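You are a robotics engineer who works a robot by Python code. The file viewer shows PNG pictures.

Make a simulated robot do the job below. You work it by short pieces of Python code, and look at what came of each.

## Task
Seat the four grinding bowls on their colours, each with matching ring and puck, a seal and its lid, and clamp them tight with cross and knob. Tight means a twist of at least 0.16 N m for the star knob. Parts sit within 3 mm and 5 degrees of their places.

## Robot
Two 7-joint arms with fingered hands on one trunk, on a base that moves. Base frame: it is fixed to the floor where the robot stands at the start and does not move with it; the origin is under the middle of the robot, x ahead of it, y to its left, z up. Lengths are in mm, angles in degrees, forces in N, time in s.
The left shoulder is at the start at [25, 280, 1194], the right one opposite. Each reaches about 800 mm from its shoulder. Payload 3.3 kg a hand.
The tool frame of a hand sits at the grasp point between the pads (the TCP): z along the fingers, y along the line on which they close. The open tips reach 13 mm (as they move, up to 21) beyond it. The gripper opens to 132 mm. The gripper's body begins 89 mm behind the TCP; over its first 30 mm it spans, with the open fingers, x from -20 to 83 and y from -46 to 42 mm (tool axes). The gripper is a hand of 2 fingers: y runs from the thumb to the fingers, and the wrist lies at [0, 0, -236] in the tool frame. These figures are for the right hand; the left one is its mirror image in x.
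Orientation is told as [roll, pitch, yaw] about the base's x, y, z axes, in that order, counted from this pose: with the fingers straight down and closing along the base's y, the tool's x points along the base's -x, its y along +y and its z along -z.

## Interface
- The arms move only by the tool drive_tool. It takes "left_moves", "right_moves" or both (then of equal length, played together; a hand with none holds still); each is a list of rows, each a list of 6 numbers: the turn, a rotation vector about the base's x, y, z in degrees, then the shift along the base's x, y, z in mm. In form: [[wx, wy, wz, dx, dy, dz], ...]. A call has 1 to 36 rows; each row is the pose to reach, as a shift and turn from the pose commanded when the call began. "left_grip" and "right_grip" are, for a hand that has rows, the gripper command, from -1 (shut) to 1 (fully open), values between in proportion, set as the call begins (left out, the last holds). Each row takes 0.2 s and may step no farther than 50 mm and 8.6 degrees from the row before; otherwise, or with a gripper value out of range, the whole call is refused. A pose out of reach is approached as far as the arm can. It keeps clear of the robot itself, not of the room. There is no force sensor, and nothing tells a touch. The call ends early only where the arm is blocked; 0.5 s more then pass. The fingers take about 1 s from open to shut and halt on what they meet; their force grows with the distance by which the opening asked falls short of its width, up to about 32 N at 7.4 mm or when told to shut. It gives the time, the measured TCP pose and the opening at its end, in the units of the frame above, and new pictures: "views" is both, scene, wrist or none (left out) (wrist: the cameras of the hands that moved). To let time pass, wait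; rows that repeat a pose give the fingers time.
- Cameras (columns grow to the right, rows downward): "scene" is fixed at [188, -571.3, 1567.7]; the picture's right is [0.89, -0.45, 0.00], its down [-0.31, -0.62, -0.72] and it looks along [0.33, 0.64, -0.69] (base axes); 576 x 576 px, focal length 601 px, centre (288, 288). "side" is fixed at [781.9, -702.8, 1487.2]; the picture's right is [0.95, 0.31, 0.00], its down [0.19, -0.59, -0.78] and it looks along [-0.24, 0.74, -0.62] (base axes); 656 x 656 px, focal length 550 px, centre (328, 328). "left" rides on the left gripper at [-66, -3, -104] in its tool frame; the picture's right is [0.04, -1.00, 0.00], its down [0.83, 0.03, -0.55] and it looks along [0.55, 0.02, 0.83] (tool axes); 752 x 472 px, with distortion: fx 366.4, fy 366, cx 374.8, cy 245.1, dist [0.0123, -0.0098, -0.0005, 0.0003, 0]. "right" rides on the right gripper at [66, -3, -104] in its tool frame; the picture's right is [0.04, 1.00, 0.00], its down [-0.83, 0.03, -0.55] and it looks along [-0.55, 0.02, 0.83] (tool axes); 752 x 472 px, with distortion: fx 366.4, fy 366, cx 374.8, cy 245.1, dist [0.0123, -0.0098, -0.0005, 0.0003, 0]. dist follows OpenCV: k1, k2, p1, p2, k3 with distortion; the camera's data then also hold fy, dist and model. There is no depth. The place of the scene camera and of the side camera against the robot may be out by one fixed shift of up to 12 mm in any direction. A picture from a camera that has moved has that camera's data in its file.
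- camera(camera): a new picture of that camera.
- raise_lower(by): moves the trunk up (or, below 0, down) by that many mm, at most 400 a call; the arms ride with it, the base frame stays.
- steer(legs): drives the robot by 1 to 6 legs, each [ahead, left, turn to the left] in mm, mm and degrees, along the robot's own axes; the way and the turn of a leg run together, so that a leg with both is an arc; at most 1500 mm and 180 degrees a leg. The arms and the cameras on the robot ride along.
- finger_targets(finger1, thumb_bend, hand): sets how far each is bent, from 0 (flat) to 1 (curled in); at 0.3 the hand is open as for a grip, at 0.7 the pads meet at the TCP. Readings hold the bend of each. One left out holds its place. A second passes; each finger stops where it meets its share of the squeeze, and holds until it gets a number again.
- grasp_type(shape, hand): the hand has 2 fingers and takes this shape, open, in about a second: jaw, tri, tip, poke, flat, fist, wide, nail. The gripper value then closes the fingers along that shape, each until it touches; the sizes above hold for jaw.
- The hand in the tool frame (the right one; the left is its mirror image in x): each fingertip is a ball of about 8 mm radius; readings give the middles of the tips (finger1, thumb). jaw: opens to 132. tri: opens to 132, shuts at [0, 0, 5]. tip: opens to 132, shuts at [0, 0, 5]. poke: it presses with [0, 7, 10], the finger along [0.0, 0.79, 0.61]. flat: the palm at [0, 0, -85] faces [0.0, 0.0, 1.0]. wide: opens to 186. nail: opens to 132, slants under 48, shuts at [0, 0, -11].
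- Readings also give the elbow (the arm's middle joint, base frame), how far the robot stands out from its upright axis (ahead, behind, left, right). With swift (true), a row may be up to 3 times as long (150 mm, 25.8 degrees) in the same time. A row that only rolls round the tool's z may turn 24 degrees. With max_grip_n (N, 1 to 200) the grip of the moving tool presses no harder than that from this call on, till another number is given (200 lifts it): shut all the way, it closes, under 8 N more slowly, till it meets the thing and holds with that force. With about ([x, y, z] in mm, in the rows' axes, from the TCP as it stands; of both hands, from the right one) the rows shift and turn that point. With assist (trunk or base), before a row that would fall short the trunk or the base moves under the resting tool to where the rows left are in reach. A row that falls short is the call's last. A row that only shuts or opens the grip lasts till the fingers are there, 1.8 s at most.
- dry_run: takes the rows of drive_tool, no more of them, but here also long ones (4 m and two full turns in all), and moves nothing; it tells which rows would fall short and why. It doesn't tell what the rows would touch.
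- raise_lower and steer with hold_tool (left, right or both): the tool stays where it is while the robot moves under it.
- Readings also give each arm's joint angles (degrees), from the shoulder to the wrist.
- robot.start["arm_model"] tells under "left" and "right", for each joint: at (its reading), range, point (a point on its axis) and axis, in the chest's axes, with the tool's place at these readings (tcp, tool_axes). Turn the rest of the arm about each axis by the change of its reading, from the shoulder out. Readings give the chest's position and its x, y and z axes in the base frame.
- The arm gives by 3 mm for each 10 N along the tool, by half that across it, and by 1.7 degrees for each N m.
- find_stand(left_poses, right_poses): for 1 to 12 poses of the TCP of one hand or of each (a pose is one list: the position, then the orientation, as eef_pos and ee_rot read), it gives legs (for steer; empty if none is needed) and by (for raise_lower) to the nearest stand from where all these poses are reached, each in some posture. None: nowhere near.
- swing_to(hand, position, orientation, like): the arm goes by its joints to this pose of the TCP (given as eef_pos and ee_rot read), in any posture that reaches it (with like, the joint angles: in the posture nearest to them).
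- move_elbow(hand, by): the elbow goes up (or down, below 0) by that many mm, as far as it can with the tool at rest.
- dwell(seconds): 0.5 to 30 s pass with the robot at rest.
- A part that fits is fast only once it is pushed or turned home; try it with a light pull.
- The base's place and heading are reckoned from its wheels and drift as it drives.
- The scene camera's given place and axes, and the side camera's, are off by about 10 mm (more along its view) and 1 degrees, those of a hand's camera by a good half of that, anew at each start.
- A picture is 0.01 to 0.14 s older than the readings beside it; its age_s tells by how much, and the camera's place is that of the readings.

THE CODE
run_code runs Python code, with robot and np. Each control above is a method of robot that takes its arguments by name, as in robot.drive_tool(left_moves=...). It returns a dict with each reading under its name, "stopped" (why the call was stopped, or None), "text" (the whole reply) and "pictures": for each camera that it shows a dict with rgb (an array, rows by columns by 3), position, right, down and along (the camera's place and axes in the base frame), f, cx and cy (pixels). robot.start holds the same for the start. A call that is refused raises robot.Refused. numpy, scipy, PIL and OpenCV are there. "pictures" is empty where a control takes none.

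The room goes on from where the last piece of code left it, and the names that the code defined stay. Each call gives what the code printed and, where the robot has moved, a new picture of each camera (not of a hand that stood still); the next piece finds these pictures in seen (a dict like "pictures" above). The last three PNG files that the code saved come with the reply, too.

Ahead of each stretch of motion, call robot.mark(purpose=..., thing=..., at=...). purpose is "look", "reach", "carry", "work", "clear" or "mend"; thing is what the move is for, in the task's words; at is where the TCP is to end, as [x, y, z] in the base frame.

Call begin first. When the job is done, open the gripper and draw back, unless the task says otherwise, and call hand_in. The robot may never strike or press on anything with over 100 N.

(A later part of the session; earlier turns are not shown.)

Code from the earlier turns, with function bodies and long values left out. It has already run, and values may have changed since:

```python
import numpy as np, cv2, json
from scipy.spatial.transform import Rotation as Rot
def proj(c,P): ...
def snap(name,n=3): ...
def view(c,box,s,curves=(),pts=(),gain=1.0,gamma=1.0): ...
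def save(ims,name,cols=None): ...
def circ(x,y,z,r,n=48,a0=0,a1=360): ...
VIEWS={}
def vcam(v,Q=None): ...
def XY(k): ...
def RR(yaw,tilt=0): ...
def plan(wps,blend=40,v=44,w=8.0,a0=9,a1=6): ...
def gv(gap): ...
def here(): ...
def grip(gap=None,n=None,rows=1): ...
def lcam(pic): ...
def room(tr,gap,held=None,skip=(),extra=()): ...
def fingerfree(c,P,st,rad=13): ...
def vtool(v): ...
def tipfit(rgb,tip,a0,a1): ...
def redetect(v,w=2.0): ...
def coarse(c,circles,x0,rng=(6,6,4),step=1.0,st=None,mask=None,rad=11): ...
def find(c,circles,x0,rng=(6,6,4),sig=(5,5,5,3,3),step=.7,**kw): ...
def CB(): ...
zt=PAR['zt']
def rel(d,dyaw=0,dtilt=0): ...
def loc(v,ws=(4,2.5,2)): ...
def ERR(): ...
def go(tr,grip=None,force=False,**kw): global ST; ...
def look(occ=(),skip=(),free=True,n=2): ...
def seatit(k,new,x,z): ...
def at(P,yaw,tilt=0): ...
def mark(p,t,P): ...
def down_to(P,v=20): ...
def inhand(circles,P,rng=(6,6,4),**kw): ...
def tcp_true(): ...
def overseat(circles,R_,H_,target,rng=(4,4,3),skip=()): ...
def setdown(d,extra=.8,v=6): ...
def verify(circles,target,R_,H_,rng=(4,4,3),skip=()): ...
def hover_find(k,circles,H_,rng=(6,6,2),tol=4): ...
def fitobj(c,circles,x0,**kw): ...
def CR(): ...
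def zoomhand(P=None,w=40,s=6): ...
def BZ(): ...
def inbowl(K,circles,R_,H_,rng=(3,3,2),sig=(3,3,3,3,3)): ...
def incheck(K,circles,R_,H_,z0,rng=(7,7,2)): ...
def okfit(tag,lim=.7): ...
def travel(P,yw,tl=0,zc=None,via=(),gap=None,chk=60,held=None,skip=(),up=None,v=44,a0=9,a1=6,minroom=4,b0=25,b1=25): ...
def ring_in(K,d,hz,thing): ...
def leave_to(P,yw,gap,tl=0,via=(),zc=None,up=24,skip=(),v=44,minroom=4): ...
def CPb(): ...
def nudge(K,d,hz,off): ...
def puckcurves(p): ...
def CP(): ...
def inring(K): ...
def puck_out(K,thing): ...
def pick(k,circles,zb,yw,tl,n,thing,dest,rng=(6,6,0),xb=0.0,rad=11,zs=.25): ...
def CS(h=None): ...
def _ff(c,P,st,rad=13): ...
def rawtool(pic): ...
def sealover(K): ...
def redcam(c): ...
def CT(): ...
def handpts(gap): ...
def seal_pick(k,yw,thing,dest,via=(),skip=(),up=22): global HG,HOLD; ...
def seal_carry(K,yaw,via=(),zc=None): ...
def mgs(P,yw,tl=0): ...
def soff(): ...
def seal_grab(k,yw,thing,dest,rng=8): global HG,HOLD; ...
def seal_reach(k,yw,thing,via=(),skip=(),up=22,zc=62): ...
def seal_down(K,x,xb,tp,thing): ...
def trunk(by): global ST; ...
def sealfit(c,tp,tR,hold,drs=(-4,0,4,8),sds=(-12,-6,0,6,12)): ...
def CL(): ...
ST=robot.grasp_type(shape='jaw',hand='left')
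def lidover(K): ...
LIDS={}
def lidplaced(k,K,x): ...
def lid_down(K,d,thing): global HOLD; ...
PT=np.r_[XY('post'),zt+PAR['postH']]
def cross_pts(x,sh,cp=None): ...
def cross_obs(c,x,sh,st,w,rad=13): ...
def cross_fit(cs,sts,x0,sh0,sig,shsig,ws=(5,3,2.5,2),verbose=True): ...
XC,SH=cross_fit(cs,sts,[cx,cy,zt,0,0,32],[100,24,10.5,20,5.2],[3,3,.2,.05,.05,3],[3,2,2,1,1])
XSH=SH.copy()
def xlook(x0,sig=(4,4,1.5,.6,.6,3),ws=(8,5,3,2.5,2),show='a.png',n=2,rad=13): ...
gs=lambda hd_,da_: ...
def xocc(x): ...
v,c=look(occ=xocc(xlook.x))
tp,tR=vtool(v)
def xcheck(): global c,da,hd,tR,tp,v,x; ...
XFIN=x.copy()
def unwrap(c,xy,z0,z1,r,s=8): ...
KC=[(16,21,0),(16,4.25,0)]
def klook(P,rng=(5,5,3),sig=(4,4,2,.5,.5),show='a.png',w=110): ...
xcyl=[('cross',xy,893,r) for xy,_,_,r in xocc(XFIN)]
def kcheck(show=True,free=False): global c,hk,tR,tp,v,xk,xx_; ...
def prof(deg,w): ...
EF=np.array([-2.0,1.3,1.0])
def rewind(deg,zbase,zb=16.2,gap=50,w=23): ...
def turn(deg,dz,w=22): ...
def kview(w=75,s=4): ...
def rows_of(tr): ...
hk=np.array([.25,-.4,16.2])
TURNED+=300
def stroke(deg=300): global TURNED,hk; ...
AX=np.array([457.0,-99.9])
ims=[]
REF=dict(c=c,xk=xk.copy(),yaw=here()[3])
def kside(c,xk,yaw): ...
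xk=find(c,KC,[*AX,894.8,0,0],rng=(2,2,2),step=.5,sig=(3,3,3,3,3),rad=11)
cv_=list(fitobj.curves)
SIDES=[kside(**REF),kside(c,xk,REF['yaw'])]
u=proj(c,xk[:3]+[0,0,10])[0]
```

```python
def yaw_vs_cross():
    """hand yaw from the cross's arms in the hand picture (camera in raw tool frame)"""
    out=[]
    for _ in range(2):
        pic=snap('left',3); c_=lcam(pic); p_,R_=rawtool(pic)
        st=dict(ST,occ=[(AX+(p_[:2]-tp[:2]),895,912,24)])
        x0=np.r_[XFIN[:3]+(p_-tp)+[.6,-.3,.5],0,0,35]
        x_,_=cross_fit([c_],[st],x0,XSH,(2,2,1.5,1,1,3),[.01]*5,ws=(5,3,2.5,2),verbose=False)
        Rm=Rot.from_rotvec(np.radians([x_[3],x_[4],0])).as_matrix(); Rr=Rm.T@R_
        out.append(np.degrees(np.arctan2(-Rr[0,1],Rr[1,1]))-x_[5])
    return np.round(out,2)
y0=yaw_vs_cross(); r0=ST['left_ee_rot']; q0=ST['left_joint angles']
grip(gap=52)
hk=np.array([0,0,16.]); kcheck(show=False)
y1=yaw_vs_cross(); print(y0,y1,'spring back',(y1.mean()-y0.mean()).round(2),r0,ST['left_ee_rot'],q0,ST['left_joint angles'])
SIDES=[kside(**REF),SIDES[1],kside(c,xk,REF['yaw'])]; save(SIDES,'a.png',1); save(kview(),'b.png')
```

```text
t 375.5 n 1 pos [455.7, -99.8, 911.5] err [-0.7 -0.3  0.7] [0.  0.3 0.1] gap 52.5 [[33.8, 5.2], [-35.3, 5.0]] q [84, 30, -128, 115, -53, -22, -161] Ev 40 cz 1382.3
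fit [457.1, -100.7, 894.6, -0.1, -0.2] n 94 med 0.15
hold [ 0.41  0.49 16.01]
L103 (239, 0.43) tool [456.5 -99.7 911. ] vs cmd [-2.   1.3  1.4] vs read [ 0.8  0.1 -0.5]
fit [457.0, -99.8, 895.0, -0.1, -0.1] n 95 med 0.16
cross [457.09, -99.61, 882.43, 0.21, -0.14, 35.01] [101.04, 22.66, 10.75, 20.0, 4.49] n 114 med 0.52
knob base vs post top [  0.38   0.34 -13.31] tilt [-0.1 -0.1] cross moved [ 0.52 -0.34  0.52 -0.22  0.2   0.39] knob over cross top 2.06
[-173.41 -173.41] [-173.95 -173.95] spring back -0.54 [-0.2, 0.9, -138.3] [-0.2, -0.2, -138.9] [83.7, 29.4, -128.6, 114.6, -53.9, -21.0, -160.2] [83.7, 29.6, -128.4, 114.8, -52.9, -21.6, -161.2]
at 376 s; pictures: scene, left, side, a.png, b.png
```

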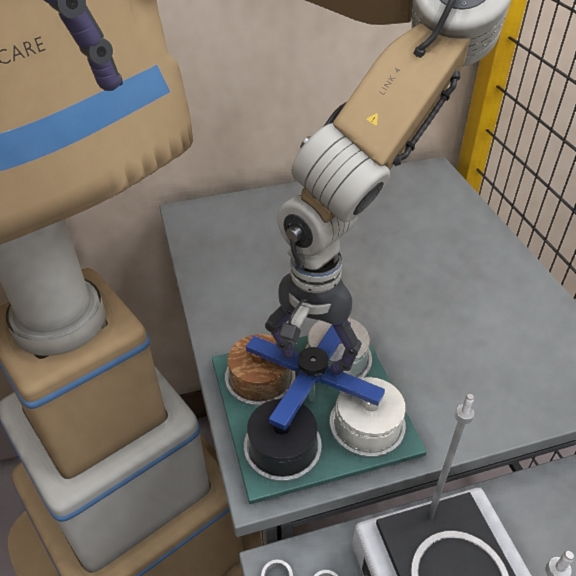

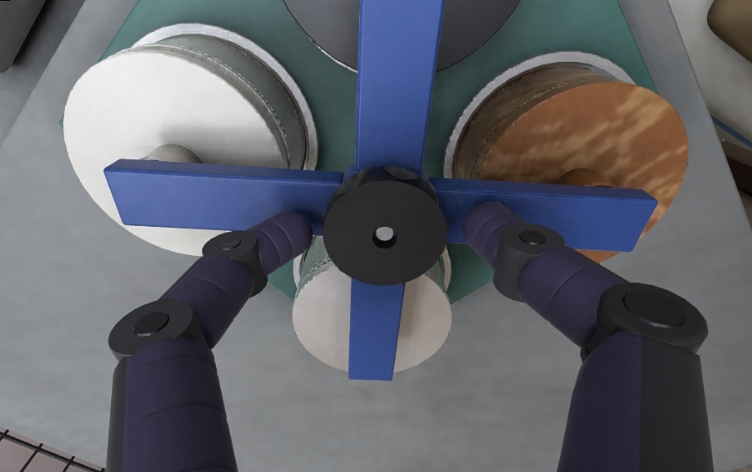

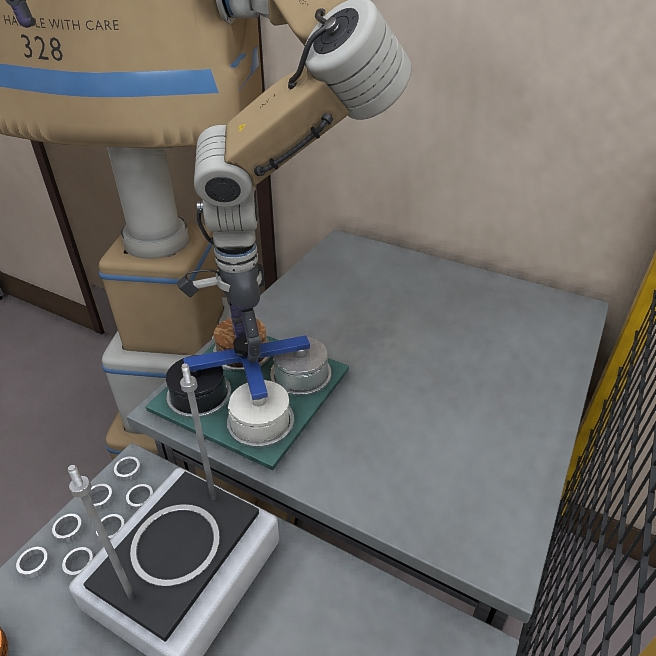

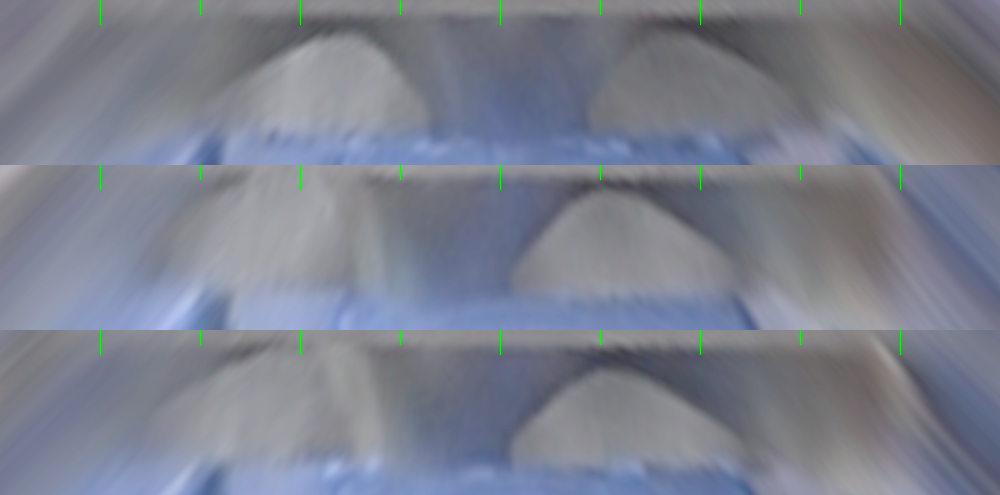

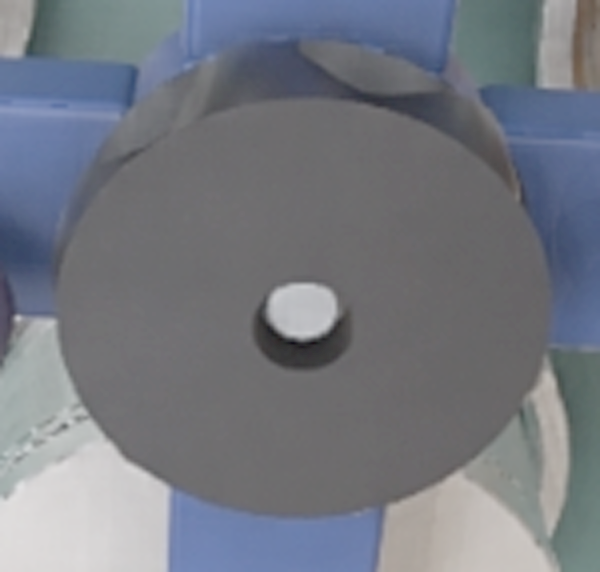

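```python
def face(c,x,k,side,s=14):
    """unwrap an arm's side (side=+-1) or end (side=0) plane"""
    a=np.radians(x[5]+90*k); u=np.array([np.cos(a),np.sin(a),0]); n=np.array([-u[1],u[0],0])
    zz=np.arange(17,-4,-1/s); tt=np.arange(-15,15,1/s); T,Z=np.meshgrid(tt,zz)
    P=x[:3]+(u*(60+T.ravel())[:,None]+side*n*XSH[1]/2 if side else u*XSH[0]+n*T.ravel()[:,None])+np.outer(Z.ravel(),[0,0,1])
    uv=proj(c,P).astype(np.float32); im=cv2.remap(c['rgb'],uv[:,0].reshape(T.shape),uv[:,1].reshape(T.shape),cv2.INTER_CUBIC); im=np.clip((im/255.)**.7*255,0,255).astype(np.uint8)
    for z in range(-2,16,2): cv2.line(im,(0,int((17-z)*s)),(25,int((17-z)*s)),(0,255,0)); cv2.putText(im,str(z),(28,int((17-z)*s)+4),0,.4,(255,255,0))
    return im
ims=[]
for n in ('L32','L33','L53'):
    c_=vcam(VIEWS[n]); x_,_=cross_fit([c_],[VIEWS[n]['st']],XC,XSH,[3,3,.1,.05,.05,3],[.01]*5,verbose=False); x_[2]=zt
    cand=[]
    for k in range(4):
        a=np.radians(x_[5]+90*k); u=np.array([np.cos(a),np.sin(a),0]); nn=np.array([-u[1],u[0],0])
        for sd in (1,-1,0):
            P=x_[:3]+(u*60+sd*nn*11.3 if sd else u*101); vd=c_['p']-P; uv=proj(c_,P+[0,0,6])[0]
            if 20<uv[0]<730 and 10<uv[1]<462 and fingerfree(c_,P[None],VIEWS[n]['st'],14)[0]: cand.append(((vd/np.linalg.norm(vd))@(sd*nn if sd else u),k,sd))
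    for f,k,sd in sorted(cand)[::-1][:3]: ims.append(face(c_,x_,k,sd)); print(n,round(f,2),k,sd)
save(ims,'a.png',3)
```

```text
L32 0.83 2 -1
L32 0.68 1 0
L32 0.03 1 1
L33 0.86 2 -1
L33 0.74 1 0
L33 0.02 1 1
L53 0.79 1 1
L53 0.5 2 -1
L53 0.21 1 0
at 376 s; pictures: a.png
```

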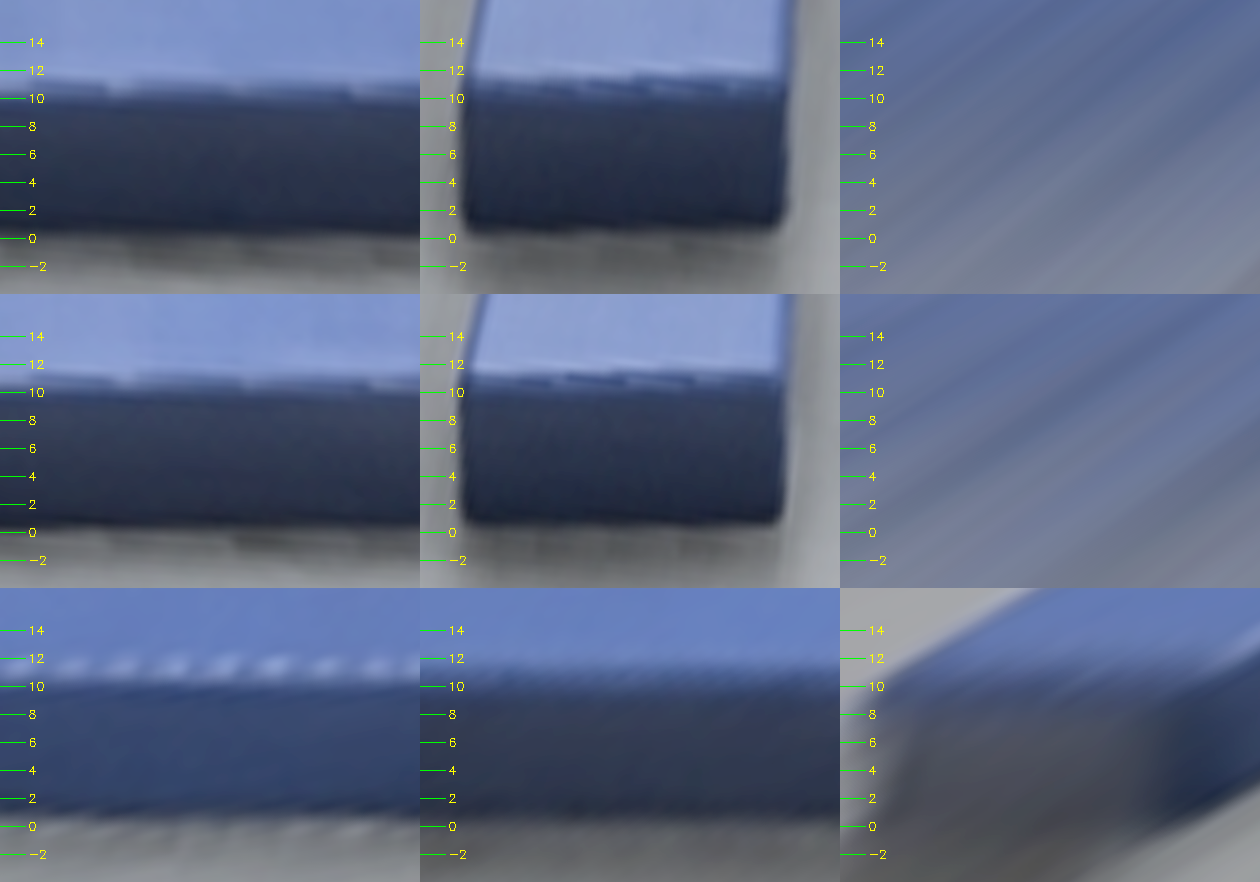

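```python
mark('work','star knob',[*AX,911])
h=here(); P=np.r_[AX,xk[2]+16.2]-EF-RR(h[3]+71,0)@[.25,-.4,0]
go(np.array([[*(h[:3]+(P-h[:3])*t),h[3]+71*t,0] for t in prof(71,22)]))
grip(n=20)
hk=np.array([.3,-.2,16.]); kcheck(show=False); YT=here()[3]
ya=yaw_vs_cross(); SA=kside(c,xk,YT); za=xk[2]; qa=ST['left_joint angles']
h=here(); go(np.array([rel([0,0,0],-d) for d in (2.5,5.5,8)]))
kcheck(show=False); yb=yaw_vs_cross(); SB=kside(c,xk,YT)
print('hand turned',(yb.mean()-ya.mean()).round(2),'of -8; q',np.round(np.array(ST['left_joint angles'])-qa,1),'tips',ST['left_fingertips'])
save([SA,SB],'a.png',1); save(kview(),'b.png')
```

```text
t 376.9 n 5 pos [458.3, -99.8, 911.5] err [0.9 0.1 0.1] [-0.   0.3  0.2] gap 51.9 [[33.8, 5.2], [-35.3, 5.0]] q [78, 33, -119, 114, -61, -24, -93] Ev 56 cz 1382.3
t 378.2 n 1 pos [457.3, -100.5, 909.9] err [-0.1 -0.6 -1.5] [-0.2  0.1 -0.1] gap 35.6 [[25.4, 4.9], [-26.0, 5.0]] q [78, 33, -119, 114, -60, -24, -93] Ev 54 cz 1382.3
fit [457.1, -99.6, 894.6, 0.3, 0.1] n 76 med 0.17
hold [ 0.48 -0.48 15.98]
L104 (199, 0.43) tool [457.4 -99.4 910.7] vs cmd [-2.1  1.9  0.5] vs read [0.1 1.1 0.8]
fit [456.6, -99.2, 894.7, 0.3, 0.2] n 74 med 0.17
cross [457.63, -99.33, 882.71, 0.02, 0.32, 34.79] [101.04, 22.66, 10.75, 20.0, 4.49] n 89 med 0.4
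knob base vs post top [  0.01   0.98 -13.61] tilt [0.3 0.2] cross moved [ 1.06 -0.05  0.8  -0.4   0.66  0.17] knob over cross top 1.77
t 379.2 n 3 pos [457.5, -100.8, 910.1] err [ 0.1 -0.9 -1.3] [-0.2  0.1  0.9] gap 35.6 [[25.4, 4.9], [-27.3, 5.0]] q [78, 33, -119, 114, -60, -24, -100] Ev 54 cz 1382.3
fit [457.1, -99.7, 894.9, 0.0, 0.1] n 75 med 0.16
hold [ 0.64 -0.62 15.92]
L105 (178, 0.38) tool [457.5 -99.8 910.9] vs cmd [-2.   1.4  0.7] vs read [-0.   1.   0.8]
fit [456.6, -99.4, 894.9, 0.2, 0.2] n 75 med 0.15
cross [457.58, -99.52, 883.12, 0.06, -0.04, 34.71] [101.04, 22.66, 10.75, 20.0, 4.49] n 80 med 0.26
knob base vs post top [  0.01   0.77 -13.39] tilt [0.2 0.2] cross moved [ 1.01 -0.25  1.2  -0.36  0.3   0.09] knob over cross top 1.98
hand turned -6.88 of -8; q [ 0.4 -0.1 -0.6  0.2  0.5  0.  -6.8] tips [[-0.3, 25.4, 4.9], [0.1, -27.3, 5.0]]
at 379 s; pictures: scene, left, side, a.png, b.png
```

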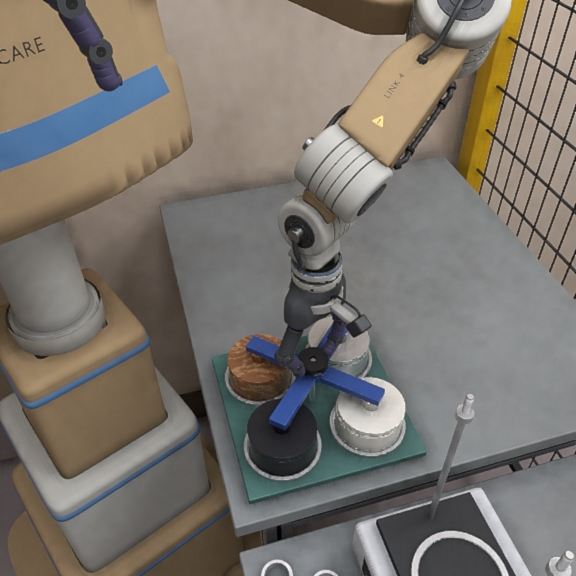

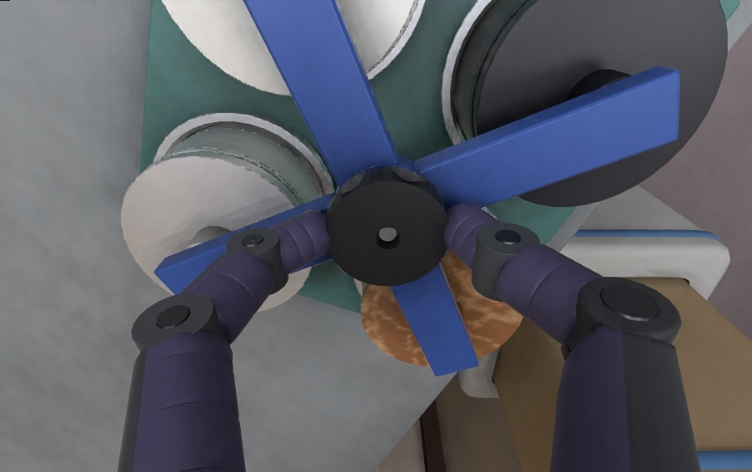

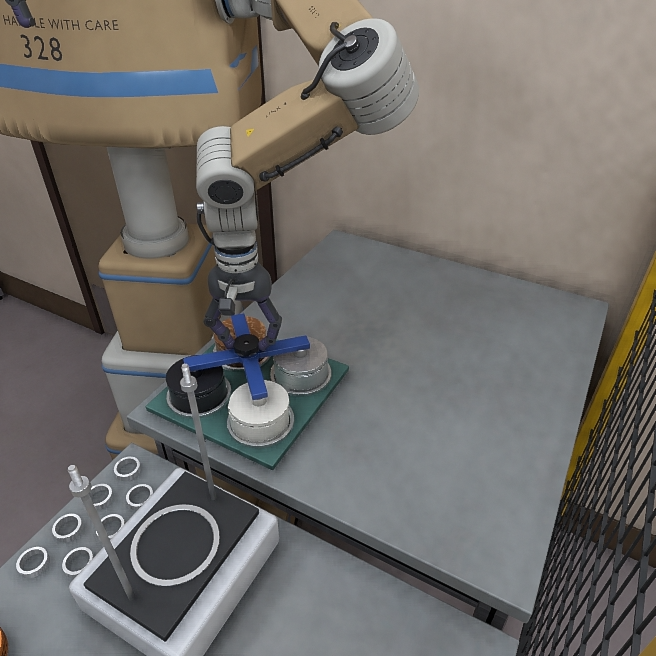

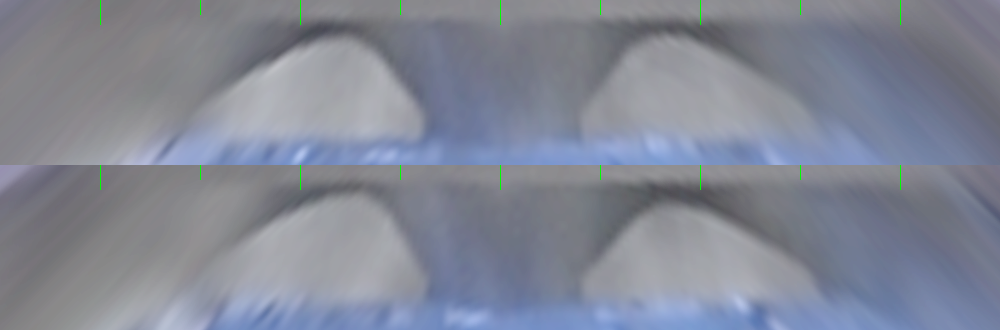

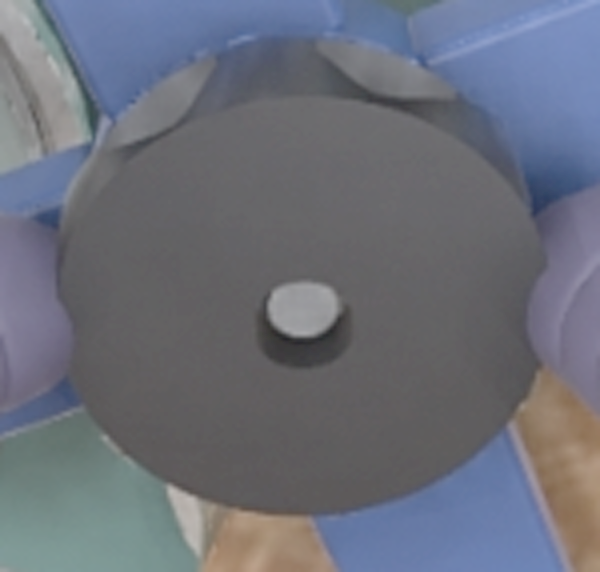

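```python
END=[590,-20,1000]
mark('clear','star knob',END)
tr=np.r_[[here()],plan([rel([0,0,55])],v=30)]
go(tr,grip=gv(54))
v,c=look(occ=xocc(XFIN)+[(AX,895,911,22)]); V1=v; c1=c
tr=plan([at(END,-10,0)],v=44); print(room(tr,132,extra=xcyl))
go(tr,grip=1)
```

```text
t 381.3 n 6 pos [458.6, -98.7, 965.7] err [ 1.2  1.2 -0.7] [-0.3  0.2  0.2] gap 54.7 [[34.8, 5.4], [-35.7, 4.0]] q [88, 35, -118, 124, -66, -18, -92] Ev 57 cz 1380.3
L106 (219, 0.41) tool [459.1 -98.9 966.4] vs cmd [-0.4  2.3  1.2] vs read [ 0.5 -0.2  0.7]
{'post': 55, 'cross': 60, 'lid_S': 73, 'lid_K': 73}
t 384.6 n 14 pos [590.7, -20.9, 1001.6] err [ 0.7 -0.9  1.6] [0.1 0.1 0.1] gap 131.6 [[73.8, 4.8], [-74.9, 4.8]] q [96, 73, -121, 135, -70, -16, -54] Ev 234 cz 1381.7
at 385 s; pictures: scene, left, side
```

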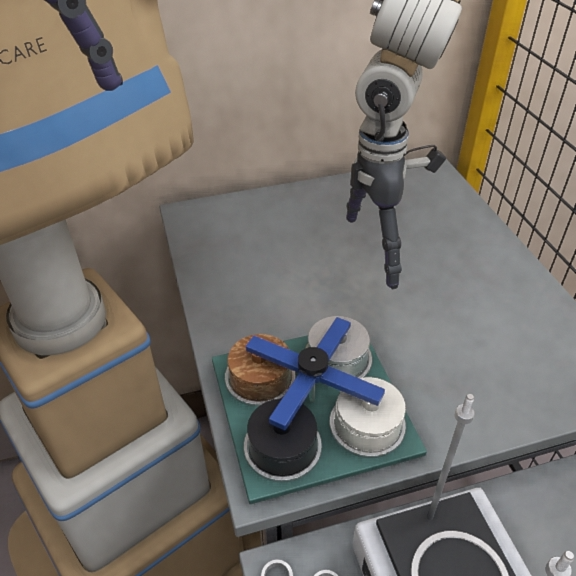

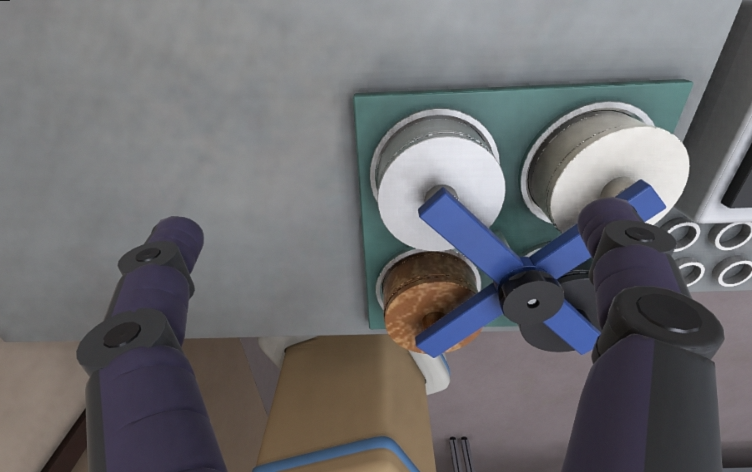

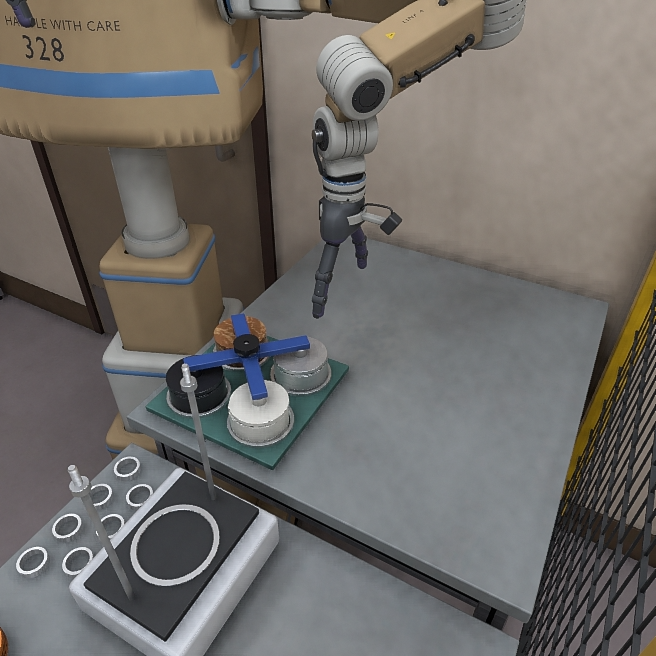

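```python
occ=xocc(XFIN)+[(AX,895,911,22)]
v2,c2=look(occ=occ,free=False)
ims=[]
for v_,c_ in ((V1,c1),(v2,c2)):
    cur=[]
    for k in 'WSKA':
        try:
            x_=fitobj(c_,CL(),[*LIDS[k][:3],0,0],sig=(3,3,.7,.7,.7),ws=(4,3,2.5),st=v_['st'],verbose=False); cur+=fitobj.curves
            print(k,'vs placed',(x_[:3]-LIDS[k][:3]).round(1),'vs seat',(x_[:2]-XY('seat_'+k.lower())).round(1),'n',len(fitobj.e),'med',round(fitobj.med,2))
        except Exception as ex: print(k,'n/a',ex)
    st=dict(v_['st'],occ=[(AX,895,911,23)])
    xx_,_=cross_fit([c_],[st],XFIN+[.6,-.3,.5,0,0,0],XSH,(2,2,.5,.3,.3,3),[.01]*5,ws=(4,3,2.5,2))
    x_=fitobj(c_,KC,[*AX,895,0,0],sig=(2,2,1,1,1),ws=(4,3,2.5),st=dict(v_['st'],occ=[]))
    ims.append(view(c_,(0,0,752,472),1.5,cur+fitobj.curves,gamma=.7))
save(ims,'a.png',1)
pp=[]
for n in ('scene','side'):
    a=VIEWS[n+'0']['c0']['rgb']; b=snap(n,3)['rgb']; pp+=[a,b]
save(pp,'b.png',2)
```

```text
L107 (320, 0.22) tool [ 590.5  -20.1 1000.4] vs cmd [-1.1  1.5  1.6] vs read [-0.2  0.8 -1.2]
W vs placed [-0.8 -0.1  0.3] vs seat [-0.  -0.5] n 23 med 0.41
S vs placed [0.3 0.7 0.1] vs seat [0.  0.7] n 52 med 0.17
K vs placed [-0.5  0.  -0. ] vs seat [-0.9 -0.6] n 51 med 0.22
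A vs placed [ 0.1 -0.4  0. ] vs seat [ 0.1 -1.7] n 53 med 0.18
cross [457.41, -99.49, 882.71, 0.1, 0.08, 34.77] [101.04, 22.66, 10.75, 20.0, 4.49] n 90 med 0.22
fit [456.5, -99.8, 894.9, -0.3, 0.0] n 86 med 0.14
W vs placed [ 0.4 -0.5 -0. ] vs seat [ 1.2 -0.9] n 65 med 0.14
S vs placed [-0.1  0.4 -0.1] vs seat [-0.4  0.4] n 77 med 0.13
K vs placed [-0.1  0.1  0. ] vs seat [-0.5 -0.5] n 26 med 0.1
A vs placed [ 0.2 -0.1  0.1] vs seat [ 0.2 -1.4] n 61 med 0.17
cross [457.87, -99.15, 883.13, 0.17, -0.41, 34.75] [101.04, 22.66, 10.75, 20.0, 4.49] n 91 med 0.19
fit [456.7, -100.0, 895.3, 0.0, -0.1] n 83 med 0.09
at 385 s; pictures: a.png, b.png
```

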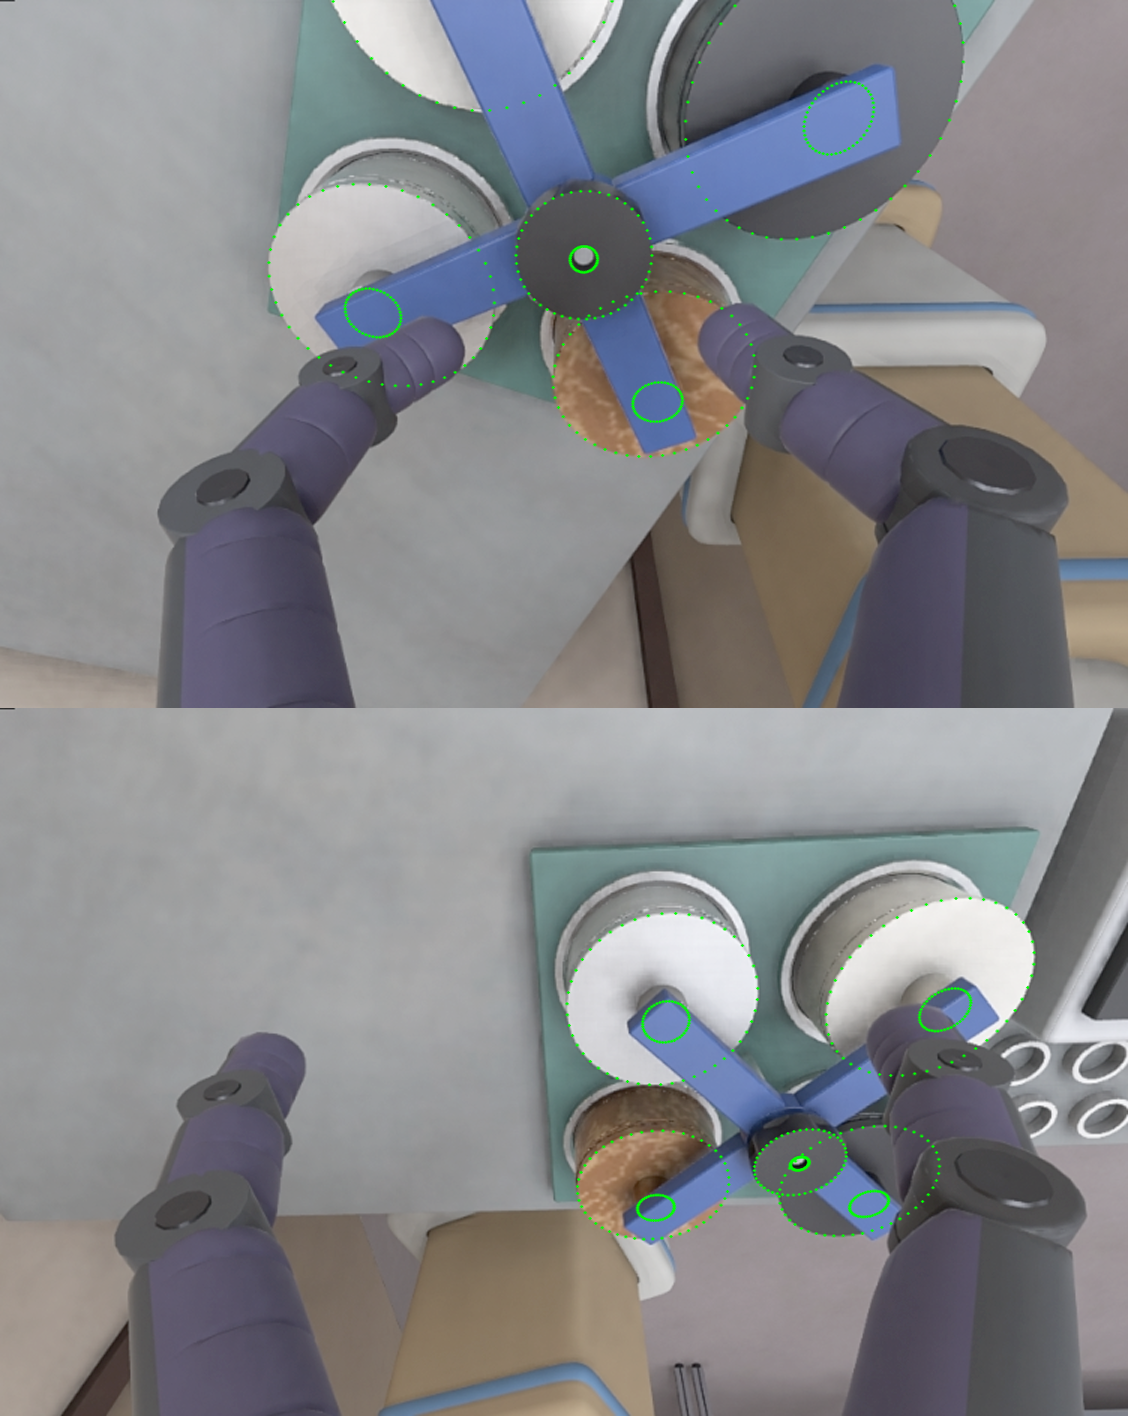

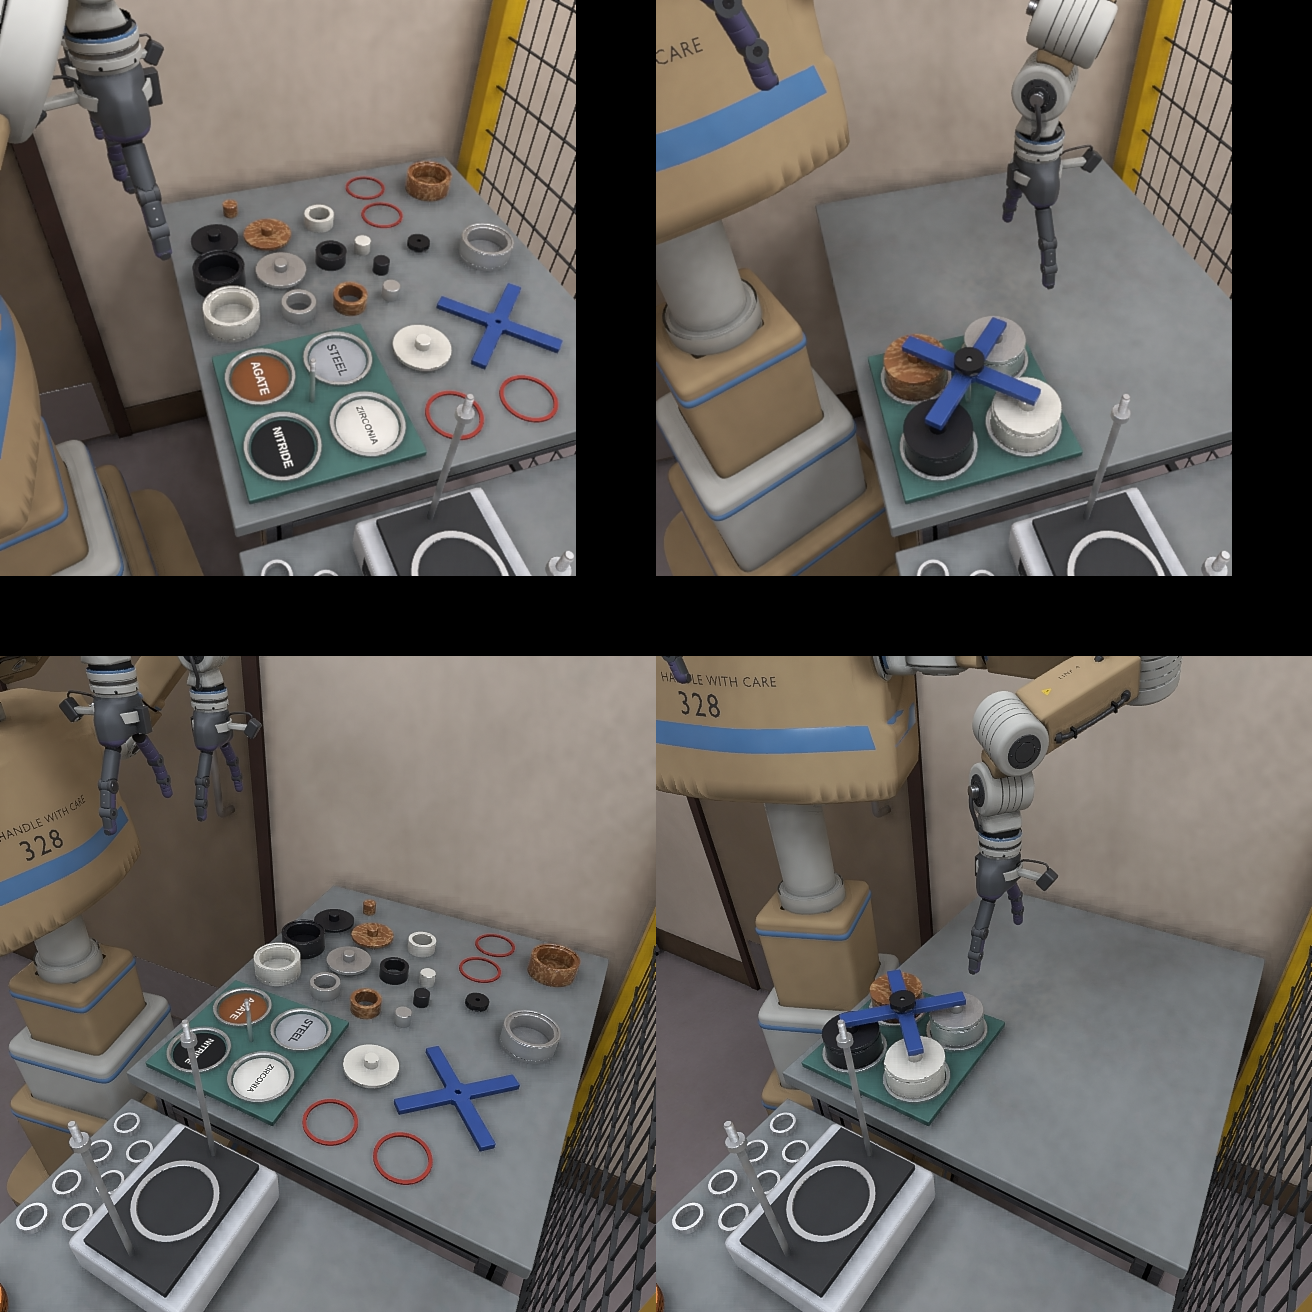

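Request:
hand_in()

```text
Handed in.
```

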